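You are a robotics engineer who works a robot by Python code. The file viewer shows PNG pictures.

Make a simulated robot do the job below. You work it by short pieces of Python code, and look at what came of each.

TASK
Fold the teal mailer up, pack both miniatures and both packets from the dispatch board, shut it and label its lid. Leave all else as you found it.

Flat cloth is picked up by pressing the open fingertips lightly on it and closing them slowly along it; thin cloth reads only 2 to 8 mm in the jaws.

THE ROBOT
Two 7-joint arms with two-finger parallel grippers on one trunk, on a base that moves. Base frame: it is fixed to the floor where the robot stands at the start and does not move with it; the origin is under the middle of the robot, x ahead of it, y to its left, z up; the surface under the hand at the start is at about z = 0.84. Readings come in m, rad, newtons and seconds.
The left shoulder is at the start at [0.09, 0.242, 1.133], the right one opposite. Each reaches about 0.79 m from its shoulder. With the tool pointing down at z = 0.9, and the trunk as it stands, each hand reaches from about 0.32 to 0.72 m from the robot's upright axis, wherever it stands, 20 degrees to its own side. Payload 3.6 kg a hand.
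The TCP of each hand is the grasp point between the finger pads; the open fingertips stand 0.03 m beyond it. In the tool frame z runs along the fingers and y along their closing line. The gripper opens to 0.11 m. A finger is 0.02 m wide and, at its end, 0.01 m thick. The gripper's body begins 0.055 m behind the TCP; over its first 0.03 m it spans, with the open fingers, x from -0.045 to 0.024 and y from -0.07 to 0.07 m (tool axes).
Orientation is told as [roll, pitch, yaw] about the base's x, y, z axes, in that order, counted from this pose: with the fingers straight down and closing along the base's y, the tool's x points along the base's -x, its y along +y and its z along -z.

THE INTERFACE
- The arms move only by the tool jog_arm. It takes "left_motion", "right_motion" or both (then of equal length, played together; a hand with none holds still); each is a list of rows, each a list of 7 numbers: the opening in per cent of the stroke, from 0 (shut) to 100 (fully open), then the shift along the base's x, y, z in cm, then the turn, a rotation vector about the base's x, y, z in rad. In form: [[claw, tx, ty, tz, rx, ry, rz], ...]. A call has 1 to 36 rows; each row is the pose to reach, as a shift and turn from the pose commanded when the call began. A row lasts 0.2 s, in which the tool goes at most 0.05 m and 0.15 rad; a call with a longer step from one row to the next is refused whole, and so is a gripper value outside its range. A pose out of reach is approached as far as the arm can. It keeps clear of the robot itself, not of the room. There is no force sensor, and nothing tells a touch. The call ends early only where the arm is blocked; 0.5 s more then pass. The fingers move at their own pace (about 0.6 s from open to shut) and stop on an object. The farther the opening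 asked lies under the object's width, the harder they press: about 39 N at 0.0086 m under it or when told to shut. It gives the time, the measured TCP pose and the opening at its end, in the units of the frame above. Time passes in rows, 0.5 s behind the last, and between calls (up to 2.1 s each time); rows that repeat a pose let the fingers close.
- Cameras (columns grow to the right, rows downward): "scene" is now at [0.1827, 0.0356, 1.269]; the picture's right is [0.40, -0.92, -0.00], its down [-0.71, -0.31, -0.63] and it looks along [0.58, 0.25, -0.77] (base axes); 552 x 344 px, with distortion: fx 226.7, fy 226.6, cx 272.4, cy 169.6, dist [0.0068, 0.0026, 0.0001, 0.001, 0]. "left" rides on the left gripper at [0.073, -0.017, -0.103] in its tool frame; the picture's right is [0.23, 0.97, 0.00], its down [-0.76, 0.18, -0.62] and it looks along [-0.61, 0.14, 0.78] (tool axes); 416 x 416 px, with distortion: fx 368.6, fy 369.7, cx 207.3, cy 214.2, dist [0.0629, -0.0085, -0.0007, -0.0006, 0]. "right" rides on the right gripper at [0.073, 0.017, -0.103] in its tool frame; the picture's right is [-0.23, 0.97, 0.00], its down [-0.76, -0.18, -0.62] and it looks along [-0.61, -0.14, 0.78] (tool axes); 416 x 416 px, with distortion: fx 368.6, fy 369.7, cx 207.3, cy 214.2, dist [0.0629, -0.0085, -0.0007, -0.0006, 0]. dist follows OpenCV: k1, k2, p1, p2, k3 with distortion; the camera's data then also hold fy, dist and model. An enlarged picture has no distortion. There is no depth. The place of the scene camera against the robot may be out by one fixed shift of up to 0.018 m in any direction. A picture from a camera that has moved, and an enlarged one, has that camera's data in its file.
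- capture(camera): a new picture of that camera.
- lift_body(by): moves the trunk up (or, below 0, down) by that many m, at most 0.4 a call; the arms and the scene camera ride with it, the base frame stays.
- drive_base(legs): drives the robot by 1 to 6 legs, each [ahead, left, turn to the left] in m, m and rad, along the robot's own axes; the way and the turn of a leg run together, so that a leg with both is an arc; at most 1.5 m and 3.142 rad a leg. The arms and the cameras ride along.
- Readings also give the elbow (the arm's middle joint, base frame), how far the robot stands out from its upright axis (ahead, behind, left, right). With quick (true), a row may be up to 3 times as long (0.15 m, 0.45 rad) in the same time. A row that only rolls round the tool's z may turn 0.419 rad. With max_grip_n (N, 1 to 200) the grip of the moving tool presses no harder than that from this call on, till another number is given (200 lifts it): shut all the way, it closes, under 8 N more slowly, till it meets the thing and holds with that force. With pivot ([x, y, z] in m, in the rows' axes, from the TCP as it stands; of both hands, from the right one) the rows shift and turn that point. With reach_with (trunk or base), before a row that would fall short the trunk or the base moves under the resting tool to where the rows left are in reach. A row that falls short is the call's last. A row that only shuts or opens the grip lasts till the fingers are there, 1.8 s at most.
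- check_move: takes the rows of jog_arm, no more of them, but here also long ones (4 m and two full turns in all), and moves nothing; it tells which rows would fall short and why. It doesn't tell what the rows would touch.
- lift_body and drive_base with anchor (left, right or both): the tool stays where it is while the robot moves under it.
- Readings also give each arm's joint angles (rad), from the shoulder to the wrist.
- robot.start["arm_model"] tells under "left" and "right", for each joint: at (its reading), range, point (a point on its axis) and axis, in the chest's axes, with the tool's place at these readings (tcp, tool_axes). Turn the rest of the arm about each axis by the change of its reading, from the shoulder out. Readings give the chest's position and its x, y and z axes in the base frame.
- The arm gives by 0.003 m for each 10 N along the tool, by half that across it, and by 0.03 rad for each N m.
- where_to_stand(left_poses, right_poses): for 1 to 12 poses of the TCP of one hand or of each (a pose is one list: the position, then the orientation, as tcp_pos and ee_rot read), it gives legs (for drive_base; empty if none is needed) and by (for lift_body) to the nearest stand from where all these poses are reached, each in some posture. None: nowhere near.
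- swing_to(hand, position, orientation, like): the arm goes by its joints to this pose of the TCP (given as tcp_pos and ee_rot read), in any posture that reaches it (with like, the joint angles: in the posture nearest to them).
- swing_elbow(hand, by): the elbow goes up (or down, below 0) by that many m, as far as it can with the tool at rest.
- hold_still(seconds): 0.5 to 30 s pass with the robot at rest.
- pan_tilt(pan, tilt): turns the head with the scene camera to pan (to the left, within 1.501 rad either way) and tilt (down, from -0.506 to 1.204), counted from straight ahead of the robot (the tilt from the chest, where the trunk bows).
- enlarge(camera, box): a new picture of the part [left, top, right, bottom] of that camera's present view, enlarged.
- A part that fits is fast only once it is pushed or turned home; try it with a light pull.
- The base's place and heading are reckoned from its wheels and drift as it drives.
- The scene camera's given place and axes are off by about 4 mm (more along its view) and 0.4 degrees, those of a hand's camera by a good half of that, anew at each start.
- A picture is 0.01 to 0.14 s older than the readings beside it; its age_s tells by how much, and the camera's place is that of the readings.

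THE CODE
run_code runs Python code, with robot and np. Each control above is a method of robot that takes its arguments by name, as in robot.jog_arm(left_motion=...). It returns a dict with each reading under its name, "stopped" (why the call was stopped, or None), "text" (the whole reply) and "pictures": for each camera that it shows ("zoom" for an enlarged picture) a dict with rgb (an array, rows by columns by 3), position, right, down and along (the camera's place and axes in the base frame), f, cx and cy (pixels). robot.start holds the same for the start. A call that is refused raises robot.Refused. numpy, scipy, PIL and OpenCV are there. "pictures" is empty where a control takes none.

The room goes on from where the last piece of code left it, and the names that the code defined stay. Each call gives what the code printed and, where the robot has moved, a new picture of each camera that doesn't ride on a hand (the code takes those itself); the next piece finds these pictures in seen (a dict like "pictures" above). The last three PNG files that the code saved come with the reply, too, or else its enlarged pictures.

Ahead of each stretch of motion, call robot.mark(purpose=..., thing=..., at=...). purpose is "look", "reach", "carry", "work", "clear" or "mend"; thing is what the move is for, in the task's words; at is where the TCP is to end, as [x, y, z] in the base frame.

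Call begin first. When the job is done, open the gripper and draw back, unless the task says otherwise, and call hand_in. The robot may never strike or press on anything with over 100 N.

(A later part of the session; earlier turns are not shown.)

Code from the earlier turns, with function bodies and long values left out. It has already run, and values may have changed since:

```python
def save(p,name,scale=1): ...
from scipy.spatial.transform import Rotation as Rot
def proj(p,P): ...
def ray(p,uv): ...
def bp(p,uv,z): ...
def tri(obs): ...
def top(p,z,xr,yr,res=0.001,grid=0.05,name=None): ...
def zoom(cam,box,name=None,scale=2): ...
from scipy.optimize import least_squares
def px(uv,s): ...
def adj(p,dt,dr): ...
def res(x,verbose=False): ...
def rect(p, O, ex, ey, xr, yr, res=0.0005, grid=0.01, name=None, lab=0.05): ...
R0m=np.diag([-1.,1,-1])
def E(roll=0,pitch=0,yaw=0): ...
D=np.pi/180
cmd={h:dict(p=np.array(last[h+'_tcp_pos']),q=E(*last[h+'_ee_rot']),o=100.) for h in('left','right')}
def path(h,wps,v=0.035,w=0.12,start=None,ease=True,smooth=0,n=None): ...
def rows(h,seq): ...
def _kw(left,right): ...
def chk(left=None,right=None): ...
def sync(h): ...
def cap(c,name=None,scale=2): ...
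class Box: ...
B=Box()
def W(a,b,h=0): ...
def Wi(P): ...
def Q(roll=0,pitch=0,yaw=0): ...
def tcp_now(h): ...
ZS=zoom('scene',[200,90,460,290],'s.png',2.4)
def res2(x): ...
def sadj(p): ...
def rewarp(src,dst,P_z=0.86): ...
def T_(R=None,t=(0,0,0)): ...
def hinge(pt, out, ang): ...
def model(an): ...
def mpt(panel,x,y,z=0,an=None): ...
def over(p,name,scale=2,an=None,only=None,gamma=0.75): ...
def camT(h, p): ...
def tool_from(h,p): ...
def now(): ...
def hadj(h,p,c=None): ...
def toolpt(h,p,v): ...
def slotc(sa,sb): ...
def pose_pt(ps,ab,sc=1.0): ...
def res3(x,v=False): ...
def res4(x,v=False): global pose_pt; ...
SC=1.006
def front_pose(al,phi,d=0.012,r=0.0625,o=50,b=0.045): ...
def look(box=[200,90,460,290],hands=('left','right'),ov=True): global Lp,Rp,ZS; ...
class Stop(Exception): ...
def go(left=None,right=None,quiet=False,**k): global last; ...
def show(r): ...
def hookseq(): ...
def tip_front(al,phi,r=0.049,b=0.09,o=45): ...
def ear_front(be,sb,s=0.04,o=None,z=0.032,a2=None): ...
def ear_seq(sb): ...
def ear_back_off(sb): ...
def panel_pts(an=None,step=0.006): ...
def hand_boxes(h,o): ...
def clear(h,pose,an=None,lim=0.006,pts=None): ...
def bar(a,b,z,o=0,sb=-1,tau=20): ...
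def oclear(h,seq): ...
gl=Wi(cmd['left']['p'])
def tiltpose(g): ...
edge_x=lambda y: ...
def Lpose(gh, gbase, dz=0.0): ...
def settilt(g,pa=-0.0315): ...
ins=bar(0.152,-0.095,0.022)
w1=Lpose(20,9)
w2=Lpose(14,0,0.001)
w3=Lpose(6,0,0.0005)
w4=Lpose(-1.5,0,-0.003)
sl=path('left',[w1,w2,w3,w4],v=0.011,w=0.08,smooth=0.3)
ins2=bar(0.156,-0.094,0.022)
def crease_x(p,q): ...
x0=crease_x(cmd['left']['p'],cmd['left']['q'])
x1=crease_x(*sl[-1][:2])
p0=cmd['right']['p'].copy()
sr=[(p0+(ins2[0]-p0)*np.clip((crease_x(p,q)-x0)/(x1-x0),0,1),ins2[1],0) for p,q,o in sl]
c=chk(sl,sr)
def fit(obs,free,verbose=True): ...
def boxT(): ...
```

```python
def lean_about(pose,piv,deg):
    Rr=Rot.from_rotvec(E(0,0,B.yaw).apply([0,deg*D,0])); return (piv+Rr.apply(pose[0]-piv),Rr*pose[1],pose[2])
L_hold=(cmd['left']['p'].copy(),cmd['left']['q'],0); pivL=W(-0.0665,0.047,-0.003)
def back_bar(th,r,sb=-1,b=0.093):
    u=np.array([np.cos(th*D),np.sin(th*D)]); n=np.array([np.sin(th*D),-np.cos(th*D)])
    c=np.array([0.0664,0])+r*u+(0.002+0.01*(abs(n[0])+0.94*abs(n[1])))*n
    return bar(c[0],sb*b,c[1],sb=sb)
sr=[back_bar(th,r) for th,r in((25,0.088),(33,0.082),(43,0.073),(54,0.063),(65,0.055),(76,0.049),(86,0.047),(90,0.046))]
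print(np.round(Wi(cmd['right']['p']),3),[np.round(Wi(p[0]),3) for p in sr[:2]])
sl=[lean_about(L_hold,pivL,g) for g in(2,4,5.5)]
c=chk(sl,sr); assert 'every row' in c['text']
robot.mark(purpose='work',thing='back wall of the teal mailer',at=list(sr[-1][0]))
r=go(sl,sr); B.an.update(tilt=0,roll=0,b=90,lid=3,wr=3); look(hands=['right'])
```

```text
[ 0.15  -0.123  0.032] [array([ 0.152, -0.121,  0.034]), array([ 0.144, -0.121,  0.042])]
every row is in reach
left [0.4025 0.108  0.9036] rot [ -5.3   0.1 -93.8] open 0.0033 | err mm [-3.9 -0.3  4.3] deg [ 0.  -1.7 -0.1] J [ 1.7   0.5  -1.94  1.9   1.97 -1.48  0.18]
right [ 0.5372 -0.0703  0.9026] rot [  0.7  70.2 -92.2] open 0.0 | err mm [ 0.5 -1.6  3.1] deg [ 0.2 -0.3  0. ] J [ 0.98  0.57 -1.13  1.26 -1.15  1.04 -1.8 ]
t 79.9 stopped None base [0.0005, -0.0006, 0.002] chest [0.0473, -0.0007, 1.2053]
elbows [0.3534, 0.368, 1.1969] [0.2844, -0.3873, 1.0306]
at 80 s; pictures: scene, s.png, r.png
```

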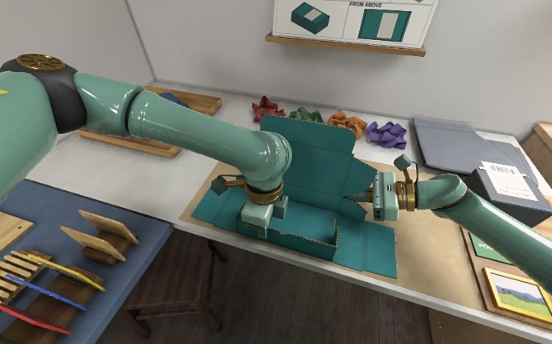

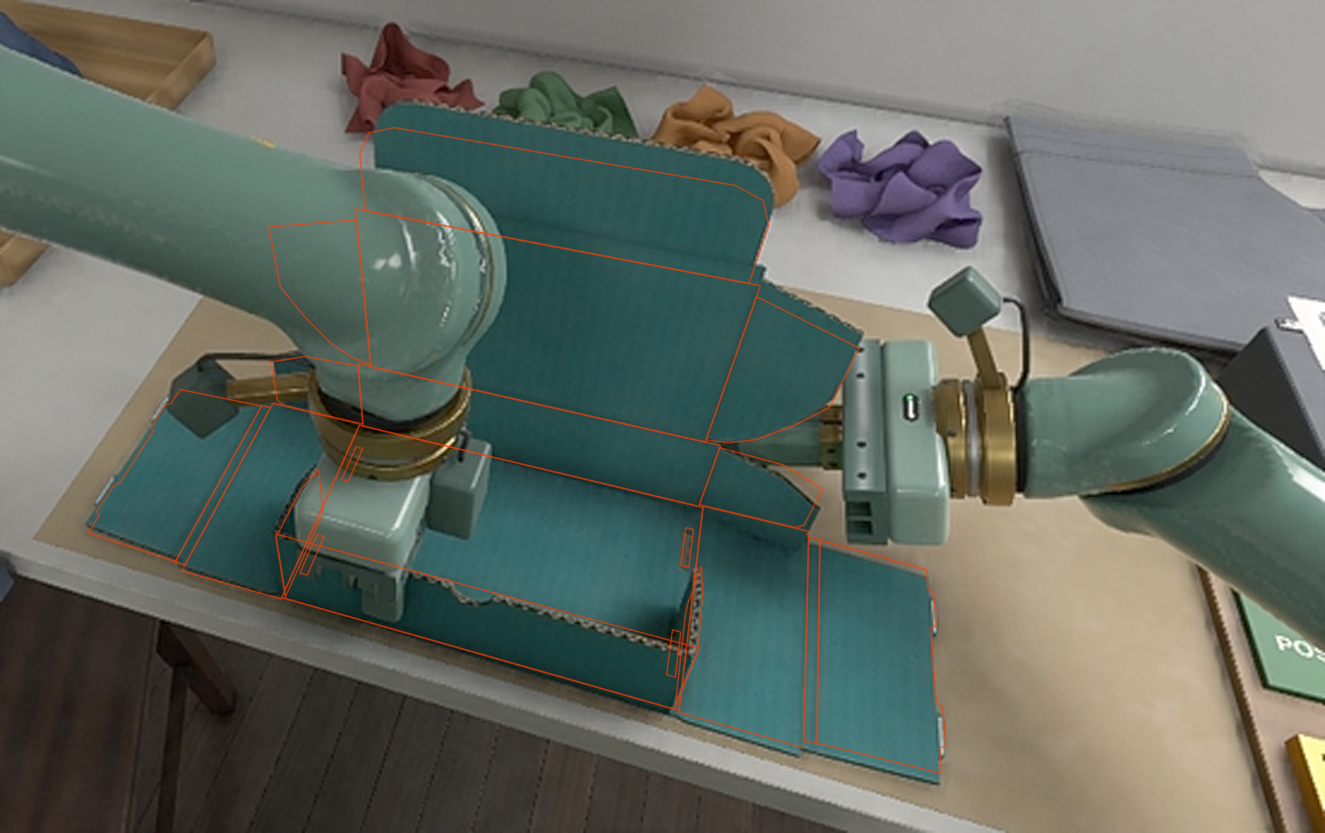

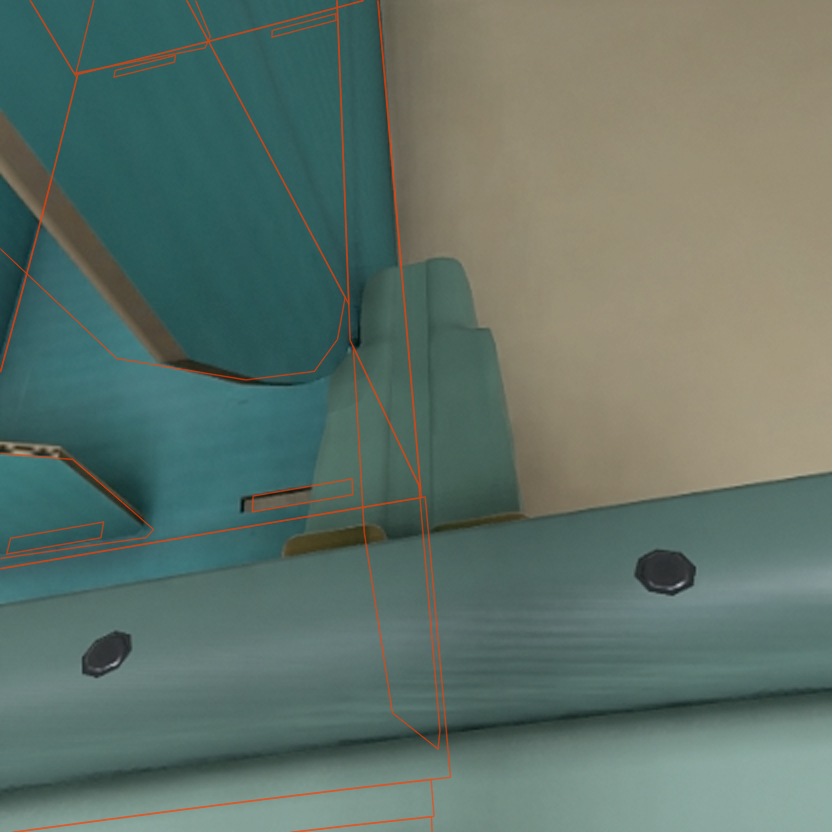

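```python
def bar(a,b,z,o=0,sb=-1,tau=20,div=0):
    q=E(0,0,-sb*div*D)*Q(roll=-sb*(90-tau),yaw=sb*90); t=q.apply([0,0,-1.])
    return (W(a,b,z)-0.03*t,q,o)
def back_bar(th,r,sb=-1,b=0.093,div=0):
    u=np.array([np.cos(th*D),np.sin(th*D)]); n=np.array([np.sin(th*D),-np.cos(th*D)])
    c=np.array([0.0664,0])+r*u+(0.002+0.0095*(abs(n[0])+0.94*abs(n[1])))*n
    return bar(c[0],sb*b,c[1],sb=sb,div=div)
B.c=B.c+[0.0,0.001]
sr=[back_bar(th,0.046,div=dv,b=0.091) for th,dv in((90,5),(92,12),(97,17),(107,17),(118,17),(128,17),(137,17),(144,17),(149,17),(151,17))]
print(np.round(Wi(sr[3][0]),3),np.round(Wi(sr[3][0]-0.19*sr[3][1].apply([0,0,-1.])),3))
sl=[lean_about(L_hold,pivL,g) for g in(5.5,5,3,-2,-9,-16,-21,-24,-24.5,-24.5)]
for th,p in zip((97,118,137,151),[sr[i] for i in(2,4,6,9)]): print(th,clear('right',p,an={**B.an,'b':th,'lid':0,'wr':0,'f':70},lim=0.003))
print(oclear('right',sr)); c=chk(sl,sr)
```

```text
[ 0.074 -0.118  0.058] [ 0.126 -0.289  0.123]
97 {'f-:b': 2}
118 {'f-:b': 2}
137 {}
151 {'f-:b': 2}
{'dispenser': 0.054, 'stand': 0.421, 'tray': 0.473, 'zmin': 0.865}
every row is in reach
at 80 s; pictures: scene
```

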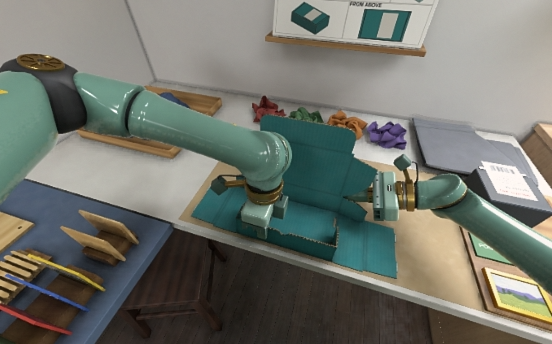

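```python
r=go(sl[:6],sr[:6]); B.an.update(b=126,lid=0,wr=0,f=76); look(hands=['right'])
```

```text
left [0.3822 0.1079 0.9001] rot [ 15.1  -0.2 -93.9] open 0.0024 | err mm [-2.2 -1.5  2.8] deg [-0.5 -0.6 -0.2] J [ 1.72  0.54 -2.04  2.22  1.44 -1.47  0.62]
right [ 0.5164 -0.0644  0.9002] rot [  0.9  70.2 -75.2] open 0.0 | err mm [-0.3 -1.   1.3] deg [ 0.3 -0.2 -0.1] J [ 1.09  0.48 -1.23  1.08 -1.19  1.42 -2.1 ]
t 81.5 stopped None base [0.0005, -0.0006, 0.002] chest [0.0473, 0.0001, 1.2042]
elbows [0.35, 0.3784, 1.1941] [0.3099, -0.363, 1.0449]
at 81 s; pictures: scene, s.png, r.png
```

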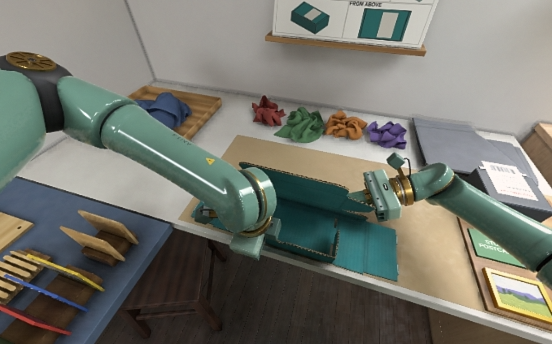

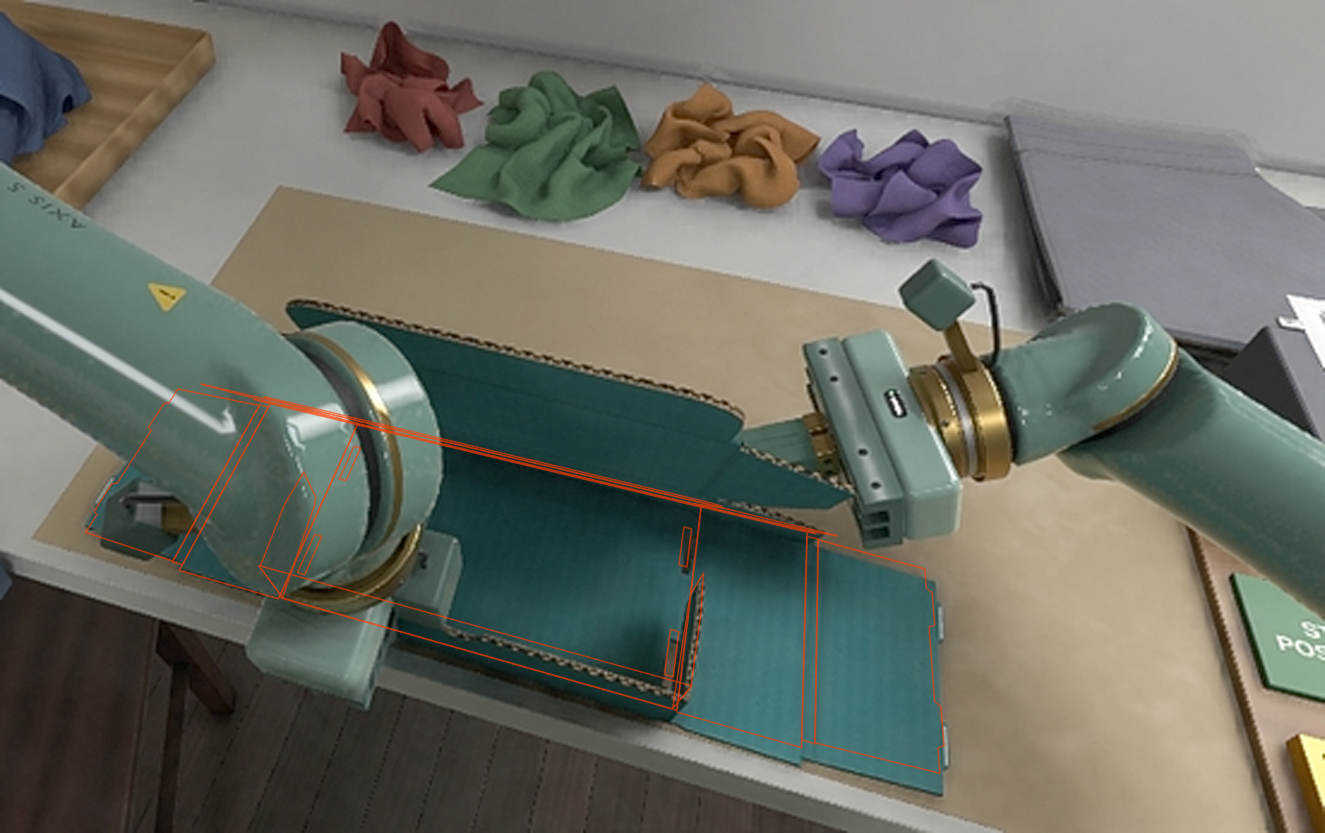

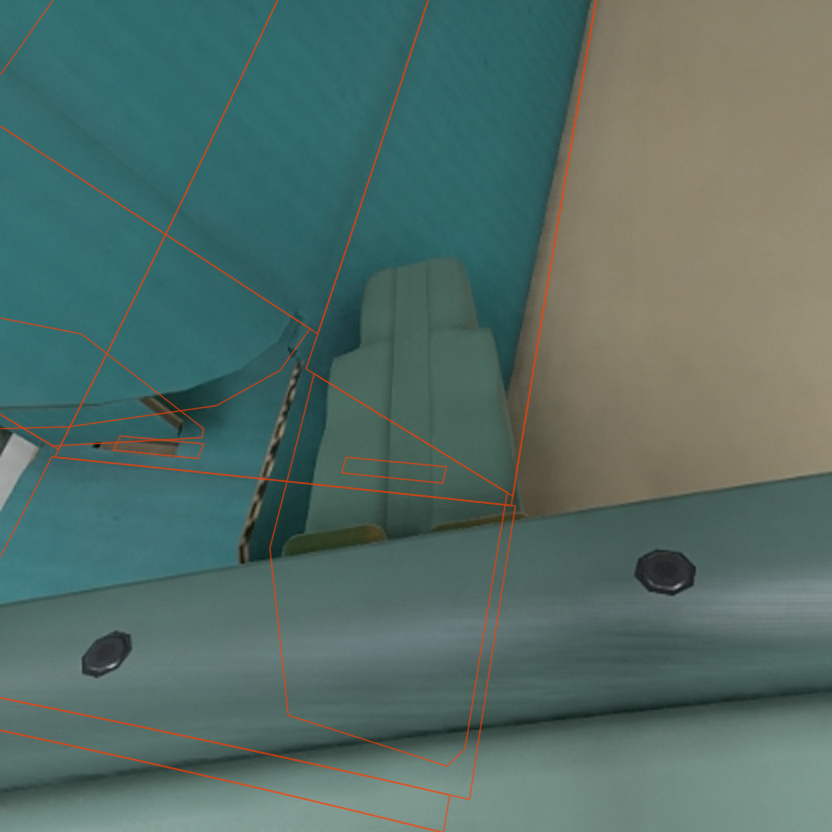

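```python
B.an.update(lid=-10)
fit([(ZS,2.4,'ir',(0.06,0.06),(936,582)),(ZS,2.4,'ir',(0.06,-0.06),(942,794)),(ZS,2.4,'il',(0.06,0.06),(84,523)),(ZS,2.4,'or',(0.063,-0.067),(801,763)),
 (ZS,2.4,'wr',(0.0525,0.103),(850,490)),(ZS,2.4,'lid',(0.1285,-0.1017),(738,445)),(ZS,2.4,'f',(0.0625,0.1103),(681,697)),
 (Rp,2,'lid',(0,-0.1017),(299,313)),(Rp,2,'br',(0,0.0595),(301,362))],['x','y','yaw','f','b','lid'])
over(ZS,'s.png',2.4); over(Rp,'r.png')
print(clear('left',(cmd['left']['p'],cmd['left']['q'],2)),clear('right',(cmd['right']['p'],cmd['right']['q'],0)))
```

```text
{'x': 0.4591, 'y': 0.0581, 'yaw': -0.0784, 'f': 77.4755, 'b': 117.9099, 'lid': -3.0953} res [[-3.4, 2.0], [-2.2, 0.8], [-0.4, 2.9], [-2.1, 1.2], [-1.7, -0.6], [-1.9, -0.1], [1.4, 0.2], [2.8, 4.1], [-1.2, 0.2]]
{'f+:f': 2, 'f-:f': -1, 'F+:f': 1, 'F-:f': 0} {'f-:b': 3}
at 81 s; pictures: s.png, r.png
```

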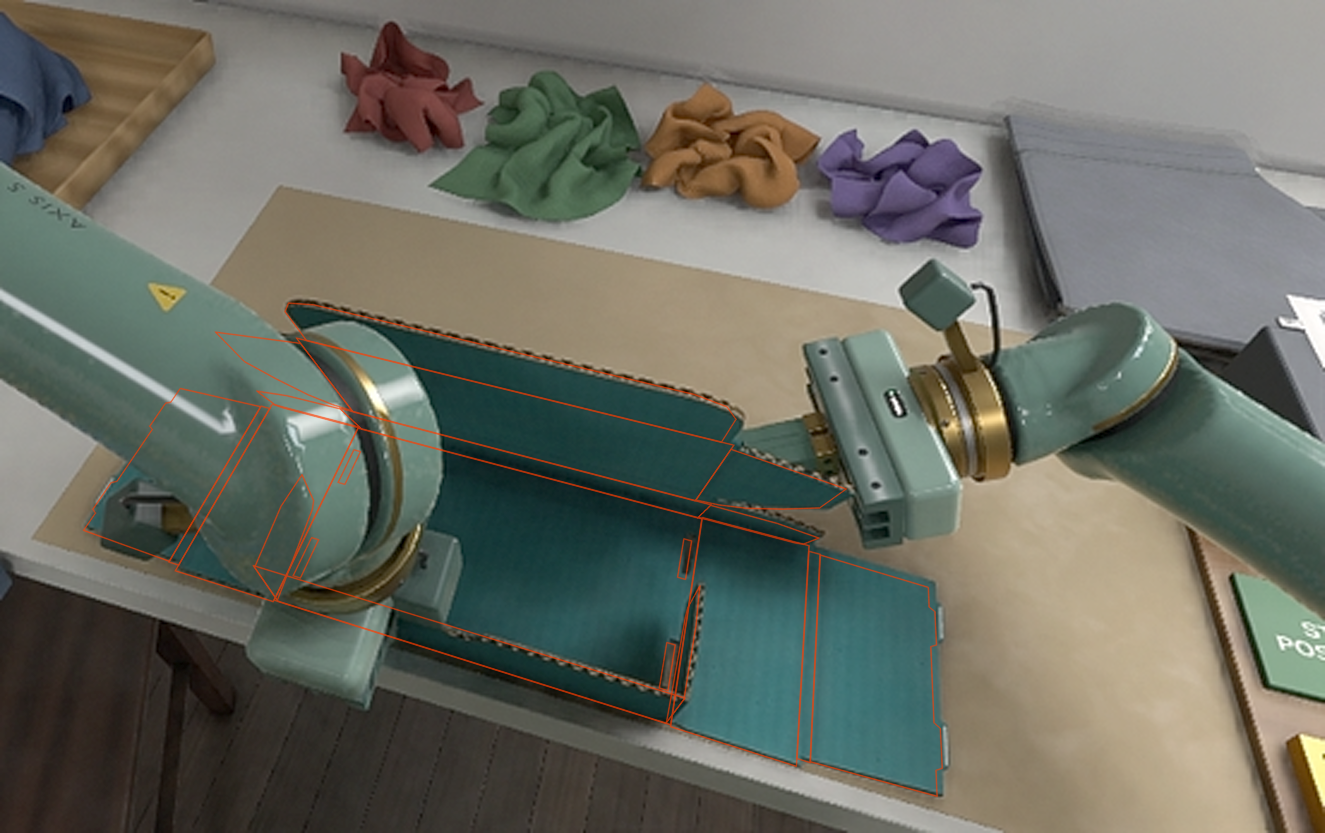

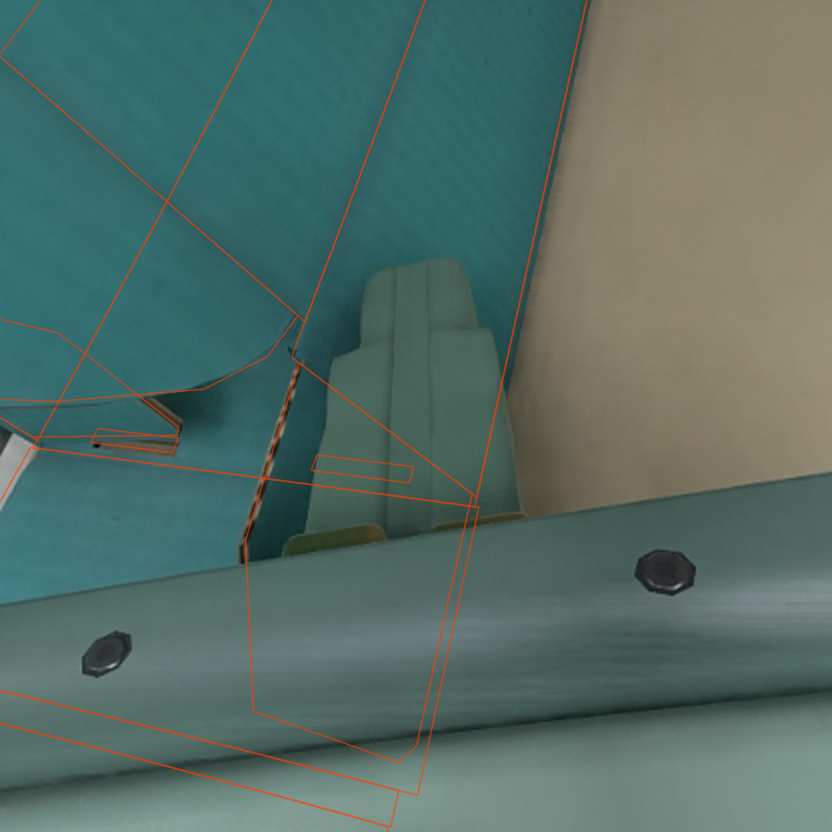

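```python
sr=[back_bar(th,0.046,div=17,b=0.091) for th in(128,136,143,149,153,155)]
sl=[lean_about(L_hold,pivL,g) for g in(-19,-22,-24,-24.5)]
print(np.round(Wi(cmd['right']['p']),3),np.round(Wi(sr[0][0]),3))
r=go(sl,sr); B.an.update(b=150,lid=-20,wr=0,f=68); look(hands=['right'])
```

```text
[ 0.067 -0.117  0.056] [ 0.058 -0.118  0.056]
left [0.3714 0.1106 0.8983] rot [ 22.7  -0.4 -95.4] open 0.0024 | err mm [-4.8  0.1  4.1] deg [-0.   0.3 -1.7] J [ 1.69  0.54 -2.08  2.33  1.24 -1.55  0.78]
right [ 0.4937 -0.0671  0.8881] rot [  2.6  69.8 -76.1] open 0.0 | err mm [ 5.  -4.5  2.4] deg [ 0.1 -0.9 -1.1] J [ 1.01  0.56 -1.2   1.23 -1.18  1.29 -2.02]
t 83.0 stopped None base [0.0005, -0.0006, 0.002] chest [0.0475, 0.0, 1.2043]
elbows [0.3514, 0.3797, 1.1846] [0.2868, -0.3833, 1.0301]
at 83 s; pictures: scene, s.png, r.png
```

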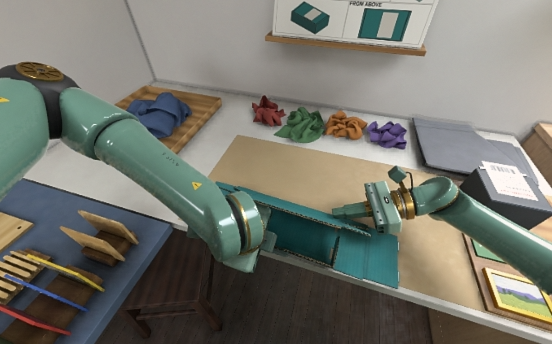

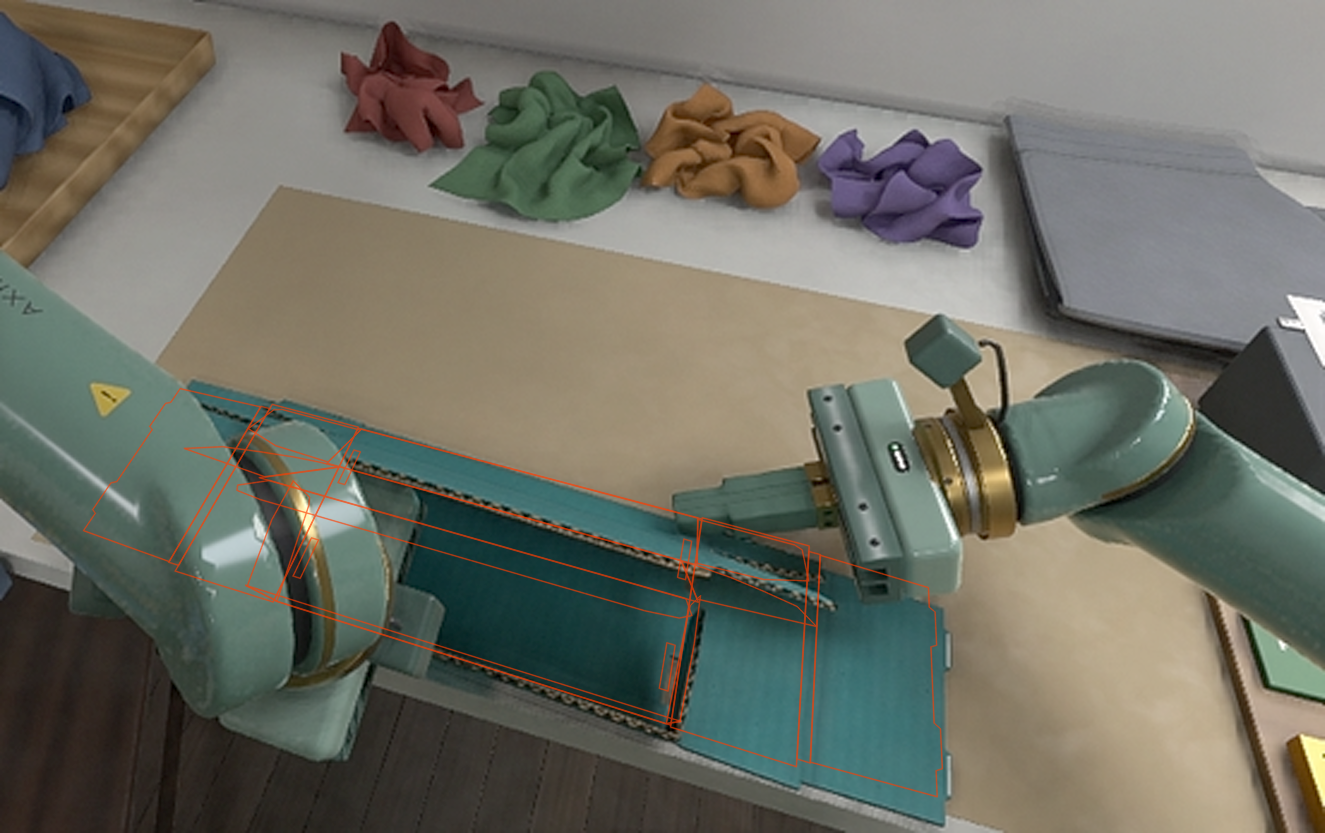

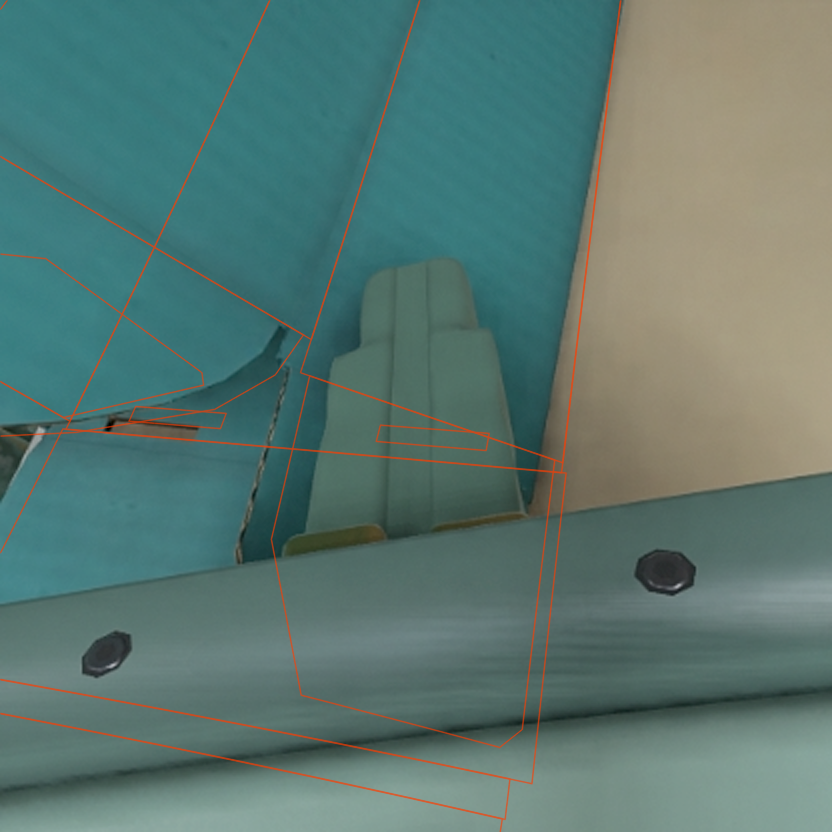

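```python
fit([(ZS,2.4,'ir',(0.06,0.06),(943,609)),(ZS,2.4,'ir',(0.06,-0.06),(945,824)),(ZS,2.4,'il',(0.06,-0.06),(191,380)),(ZS,2.4,'or',(0.063,-0.067),(798,786)),
 (ZS,2.4,'wr',(0.0525,0.103),(836,605)),(ZS,2.4,'f',(0.0625,0.1103),(678,737)),
 (Rp,2,'lid',(0,-0.1017),(284,326)),(Rp,2,'br',(0,0.0595),(288,367)),(Rp,2,'b',(0,-0.1103),(539,461))],['x','y','yaw','f','b','lid'])
over(ZS,'s.png',2.4); over(Rp,'r.png'); now()
pr,qr=tool_from('right',cap('right'))
print(clear('left',(cmd['left']['p'],cmd['left']['q'],2)),clear('right',(pr,qr,0)))
for sx in(1,-1):
  for sy in(1,-1):
    c=Wi(pr+qr.apply(R0m@[sx*0.01,sy*0.01,0.03])); print(np.round(c,4),'r',np.hypot(c[0]-0.0664,c[2]).round(4),'th',np.degrees(np.arctan2(c[2],c[0]-0.0664)).round(1))
```

```text
{'x': 0.4553, 'y': 0.0565, 'yaw': -0.1043, 'f': 66.9606, 'b': 142.6162, 'lid': -18.1078} res [[-3.4, -2.2], [-2.9, -3.0], [-2.1, 2.8], [-1.2, -1.5], [-3.9, -0.9], [-0.6, -0.1], [2.6, 1.0], [-1.1, -0.4], [-3.9, 6.3]]
left [0.3728 0.1091 0.897 ] err mm [-3.4 -1.4  2.8] deg [ 0.   0.4 -1.6]
right [ 0.4946 -0.0676  0.8899] err mm [ 5.9 -5.   4.3] deg [ 0.2 -0.9 -1. ]
{'f+:f': 5, 'f-:f': -3, 'F+:f': 5, 'F-:f': -3, 'body:lid': -7, 'body:tuck': -12} {'f-:b': 2}
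[ 0.052  -0.0862  0.0461] r 0.0482 th 107.3
[ 0.033  -0.0923  0.0457] r 0.0567 th 126.2
[ 0.0544 -0.0926  0.0273] r 0.0298 th 113.8
[ 0.0353 -0.0987  0.0269] r 0.0411 th 139.1
at 83 s; pictures: s.png, r.png
```

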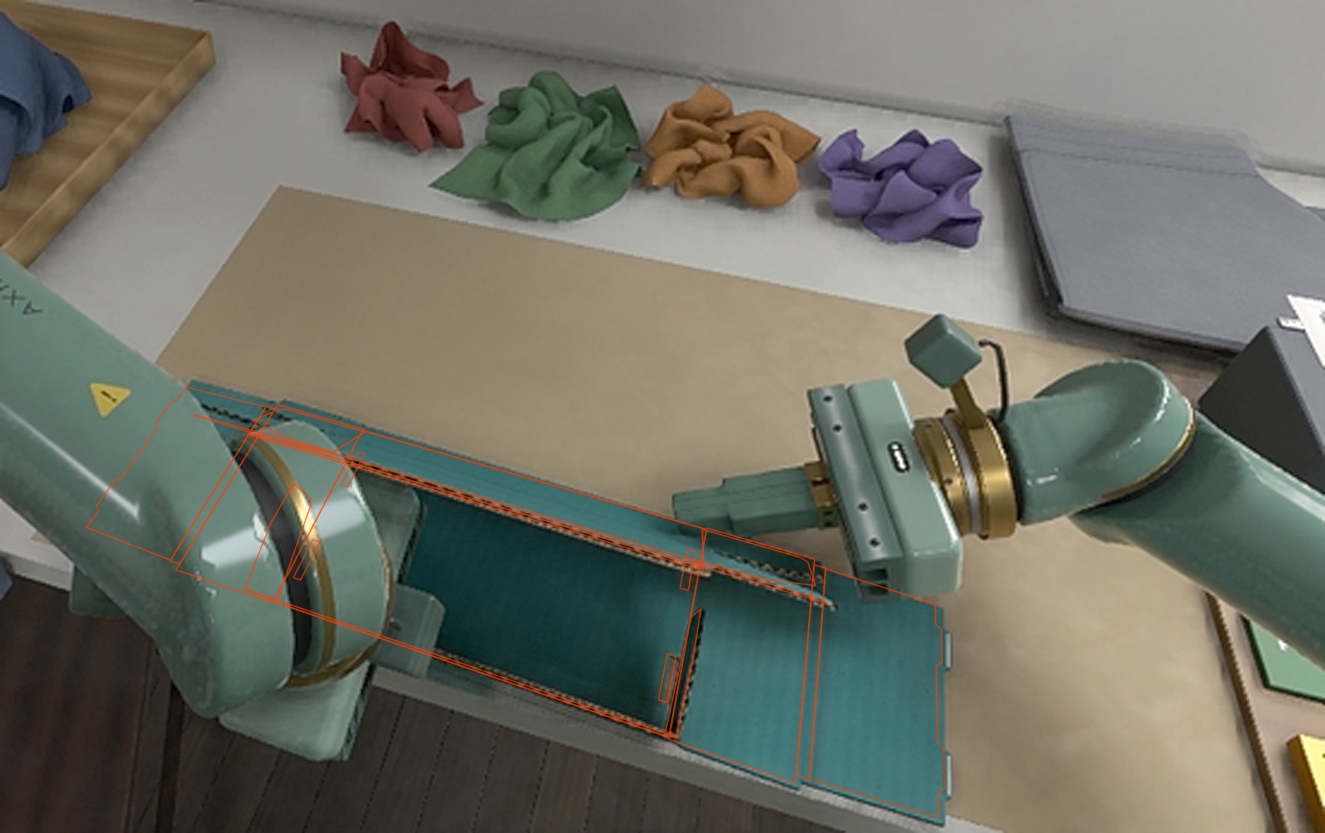

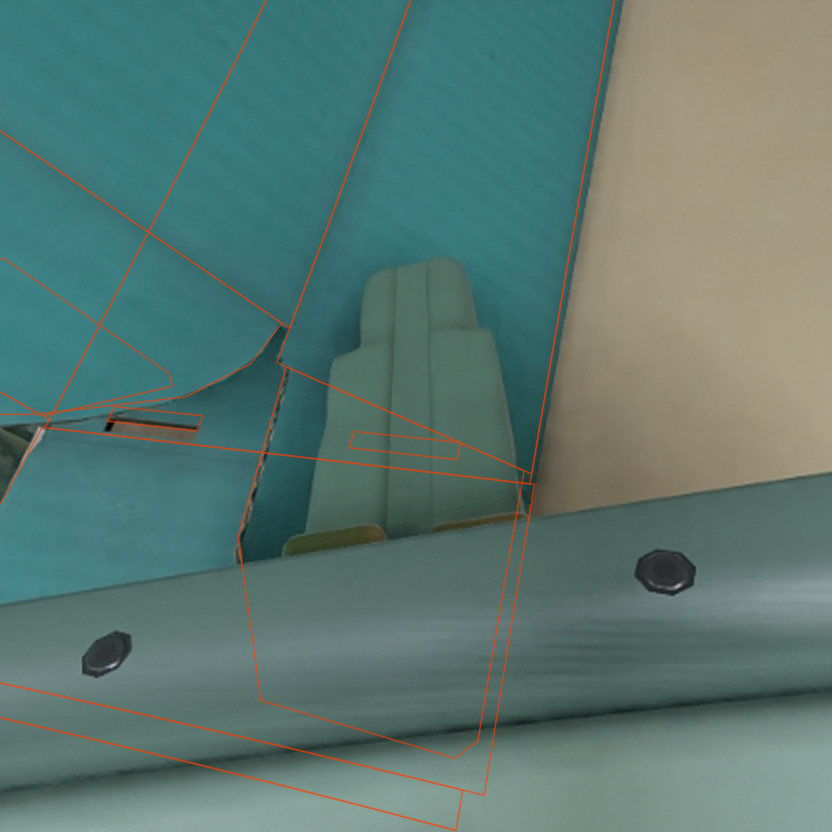

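```python
c=cmd['right']; p0=c['p'].copy()
r=go(right=[(p0+[0.001,-0.001,-0.003],c['q'],0),(p0+[0.002,-0.002,-0.007],c['q'],0)])
look(hands=['right'],ov=False)
pr,qr=tool_from('right',cap('right')); cc=Wi(pr+qr.apply(R0m@[-0.01,-0.01,0.03])); print(cc,np.degrees(np.arctan2(cc[2],cc[0]-0.0664)))
```

```text
left [0.371  0.1106 0.8981] rot [ 23.   -0.4 -95.3] open 0.0024 | err mm [-5.2  0.1  3.9] deg [-0.1 -0.  -1.6] J [ 1.69  0.54 -2.08  2.32  1.24 -1.55  0.78]
right [ 0.4931 -0.0663  0.8872] rot [  1.9  70.6 -76.3] open 0.0 | err mm [ 2.4 -1.7  8.5] deg [ 0.8 -0.5 -0.7] J [ 1.    0.55 -1.2   1.2  -1.17  1.32 -2.05]
t 83.7 stopped None base [0.0004, -0.0006, 0.002] chest [0.0457, -0.0005, 1.2049]
elbows [0.3514, 0.3797, 1.1846] [0.2882, -0.3776, 1.0308]
[ 0.0331 -0.0978  0.0244] 143.74778583783058
at 84 s; pictures: scene, s.png, r.png
```

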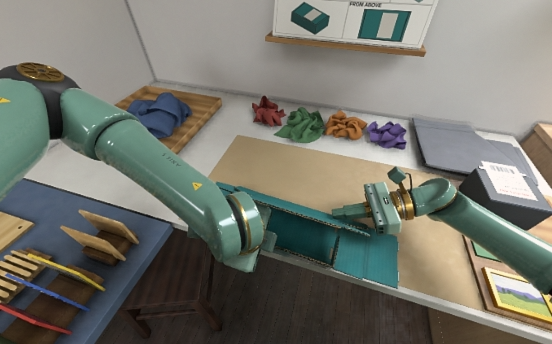

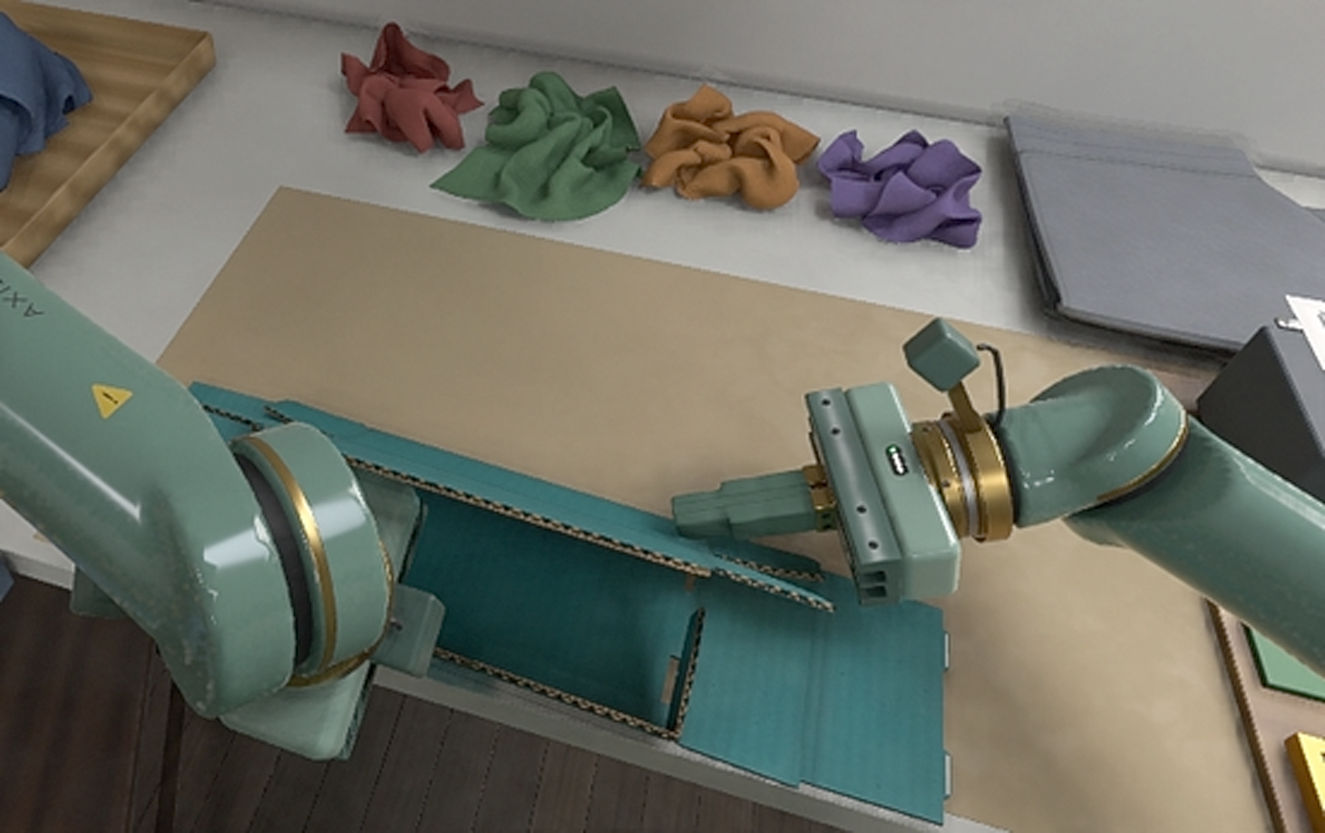

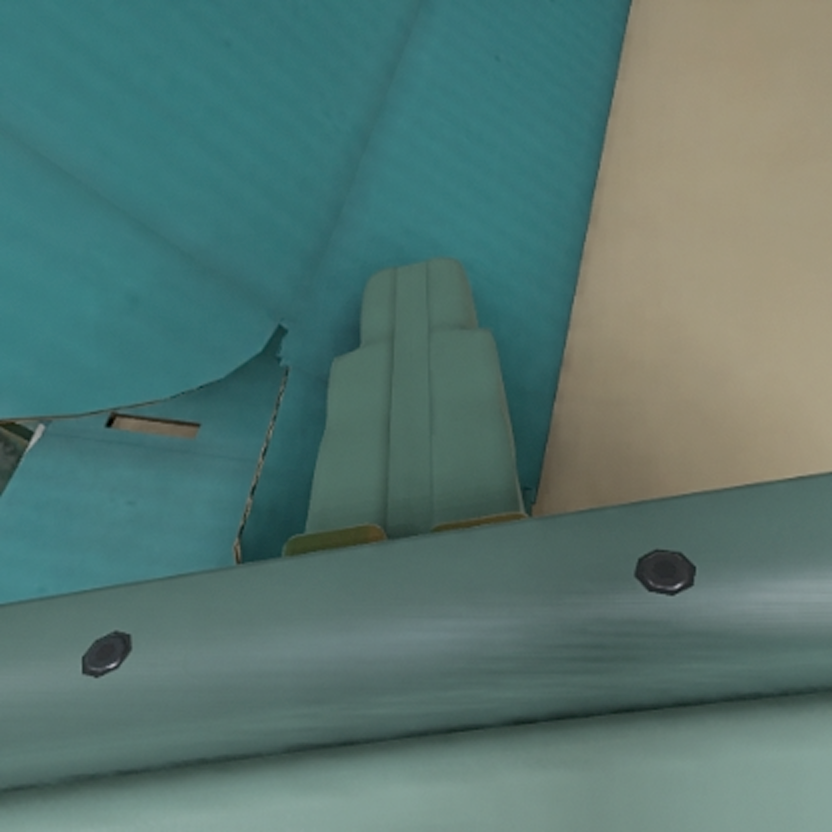

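```python
sr=[back_bar(th,r_,div=17,b=0.091) for th,r_ in((146,0.039),(134,0.041),(120,0.044),(104,0.047),(88,0.047),(72,0.047),(58,0.047),(50,0.047))]
sl=[lean_about(L_hold,pivL,g) for g in(-24.5,-24,-21,-16,-11,-6,-3,-2)]
sl=[(p+[-0.003*min(1,i/3),0,0.001],q,o) for i,(p,q,o) in enumerate(sl)]
r=go(sl,sr); B.an.update(b=68,lid=0,f=88); look(hands=['right'])
```

```text
left [0.3951 0.1082 0.9023] rot [  0.7   0.2 -93.8] open 0.0024 | err mm [-0.6 -0.6  1.7] deg [ 0.2 -0.3 -0.1] J [ 1.75  0.51 -2.    2.02  1.81 -1.41  0.3 ]
right [ 0.5577 -0.0753  0.8789] rot [  0.5  70.1 -78.6] open 0.0 | err mm [-1.  -2.4 -0.9] deg [ 0.2 -0.1 -0.1] J [ 1.14  0.32 -1.24  0.68 -1.2   1.58 -2.31]
t 85.8 stopped None base [0.0005, -0.0006, 0.002] chest [0.0478, 0.0002, 1.2043]
elbows [0.3535, 0.3699, 1.203] [0.3298, -0.3172, 1.0478]
at 86 s; pictures: scene, s.png, r.png
```

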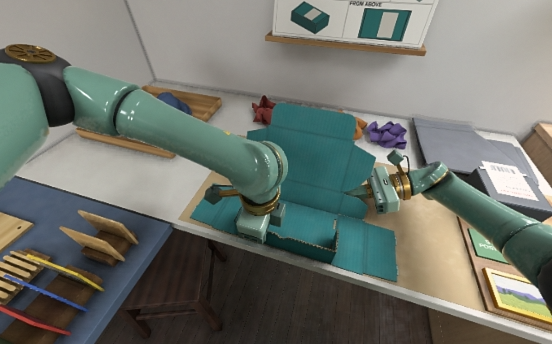

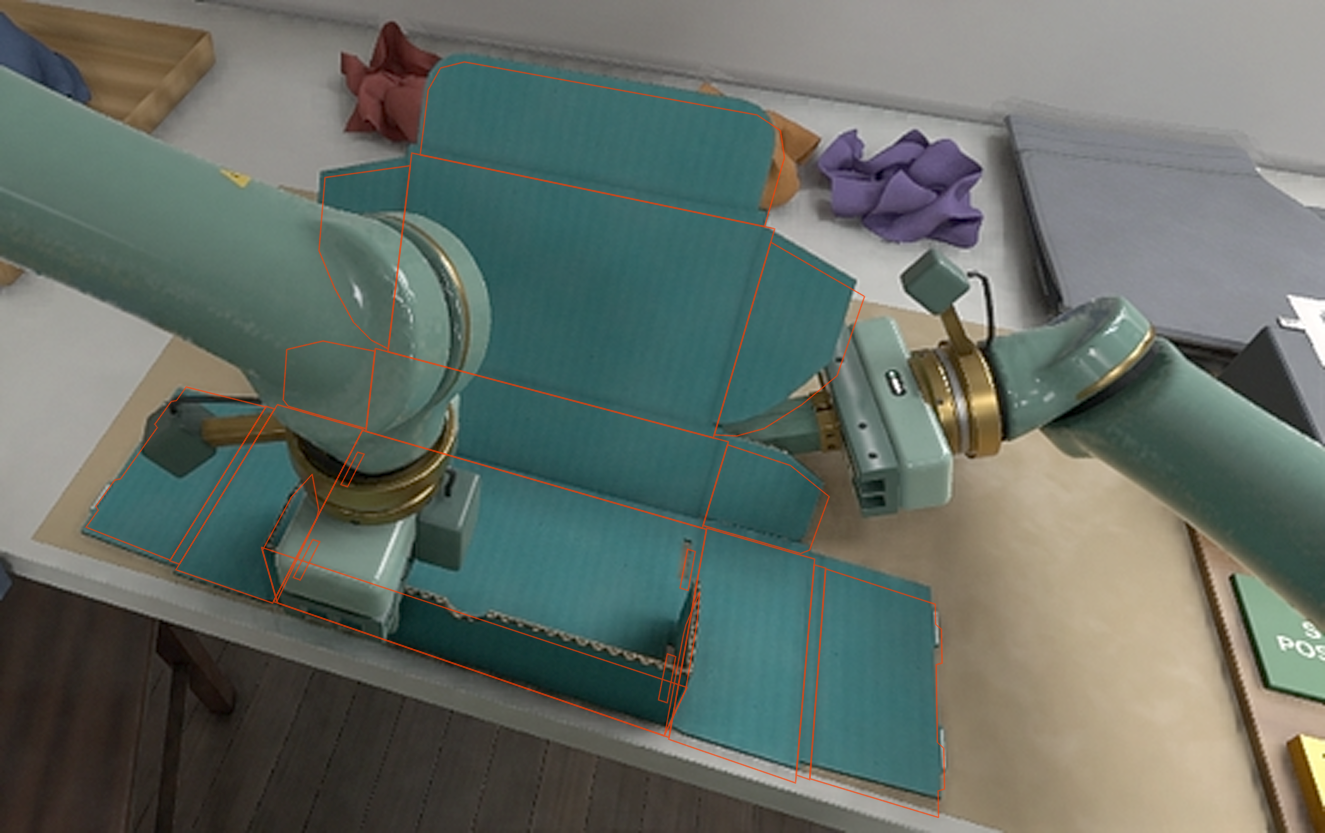

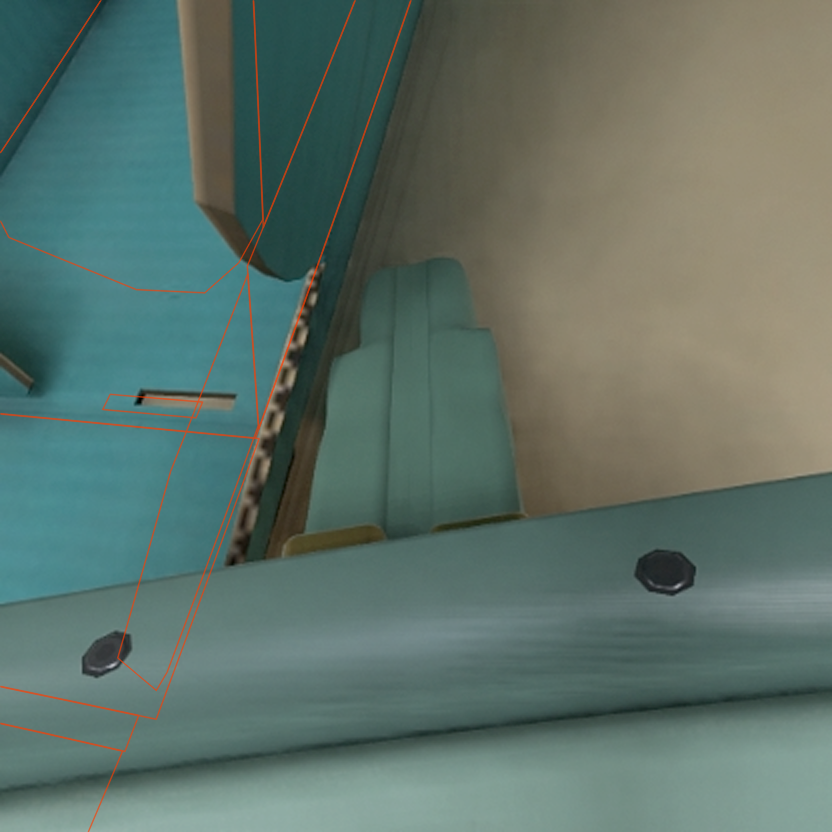

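```python
fit([(ZS,2.4,'ir',(0.06,0.06),(930,587)),(ZS,2.4,'ir',(0.06,-0.06),(938,797)),(ZS,2.4,'il',(0.06,-0.06),(180,387)),(ZS,2.4,'il',(0.06,0.06),(81,532)),(ZS,2.4,'or',(0.063,-0.067),(796,766)),
 (ZS,2.4,'wr',(0.0525,0.103),(856,282)),(ZS,2.4,'wl',(0.0525,-0.103),(321,171)),(ZS,2.4,'lid',(0.1285,-0.1017),(766,214)),(ZS,2.4,'lid',(0.1285,0.1017),(411,145)),(ZS,2.4,'f',(0.0625,0.1103),(689,670)),(ZS,2.4,'br',(0.061,0.044),(826,490)),
 (Rp,2,'base',(0.0212,-0.1042),(140,391)),(Rp,2,'base',(0.0483,-0.1042),(235,395)),(Rp,2,'br',(0,0.0595),(309,275)),(Rp,2,'wr',(0.0525,0.056),(196,203))],['x','y','yaw','f','b','lid','br'])
over(ZS,'s.png',2.4); over(Rp,'r.png')
pr,qr=tool_from('right',cap('right')); print(clear('right',(pr,qr,0),lim=0.012))
```

```text
{'x': 0.4604, 'y': 0.0571, 'yaw': -0.0769, 'f': 88.7045, 'b': 65.5732, 'lid': 1.6255, 'br': 11.3694} res [[-0.3, -0.9], [0.3, -1.5], [0.5, 0.1], [1.7, -1.2], [0.9, -1.0], [-0.6, -0.7], [-0.1, 1.0], [-0.0, 0.6], [-1.6, 1.0], [0.8, 0.1], [-1.3, -0.4], [-0.8, -0.3], [-0.9, 0.2], [1.4, -6.4], [-0.6, 2.7]]
{'f-:b': 7, 'f-:br': 8, 'F-:b': 9, 'F-:br': 5}
at 86 s; pictures: s.png, r.png
```

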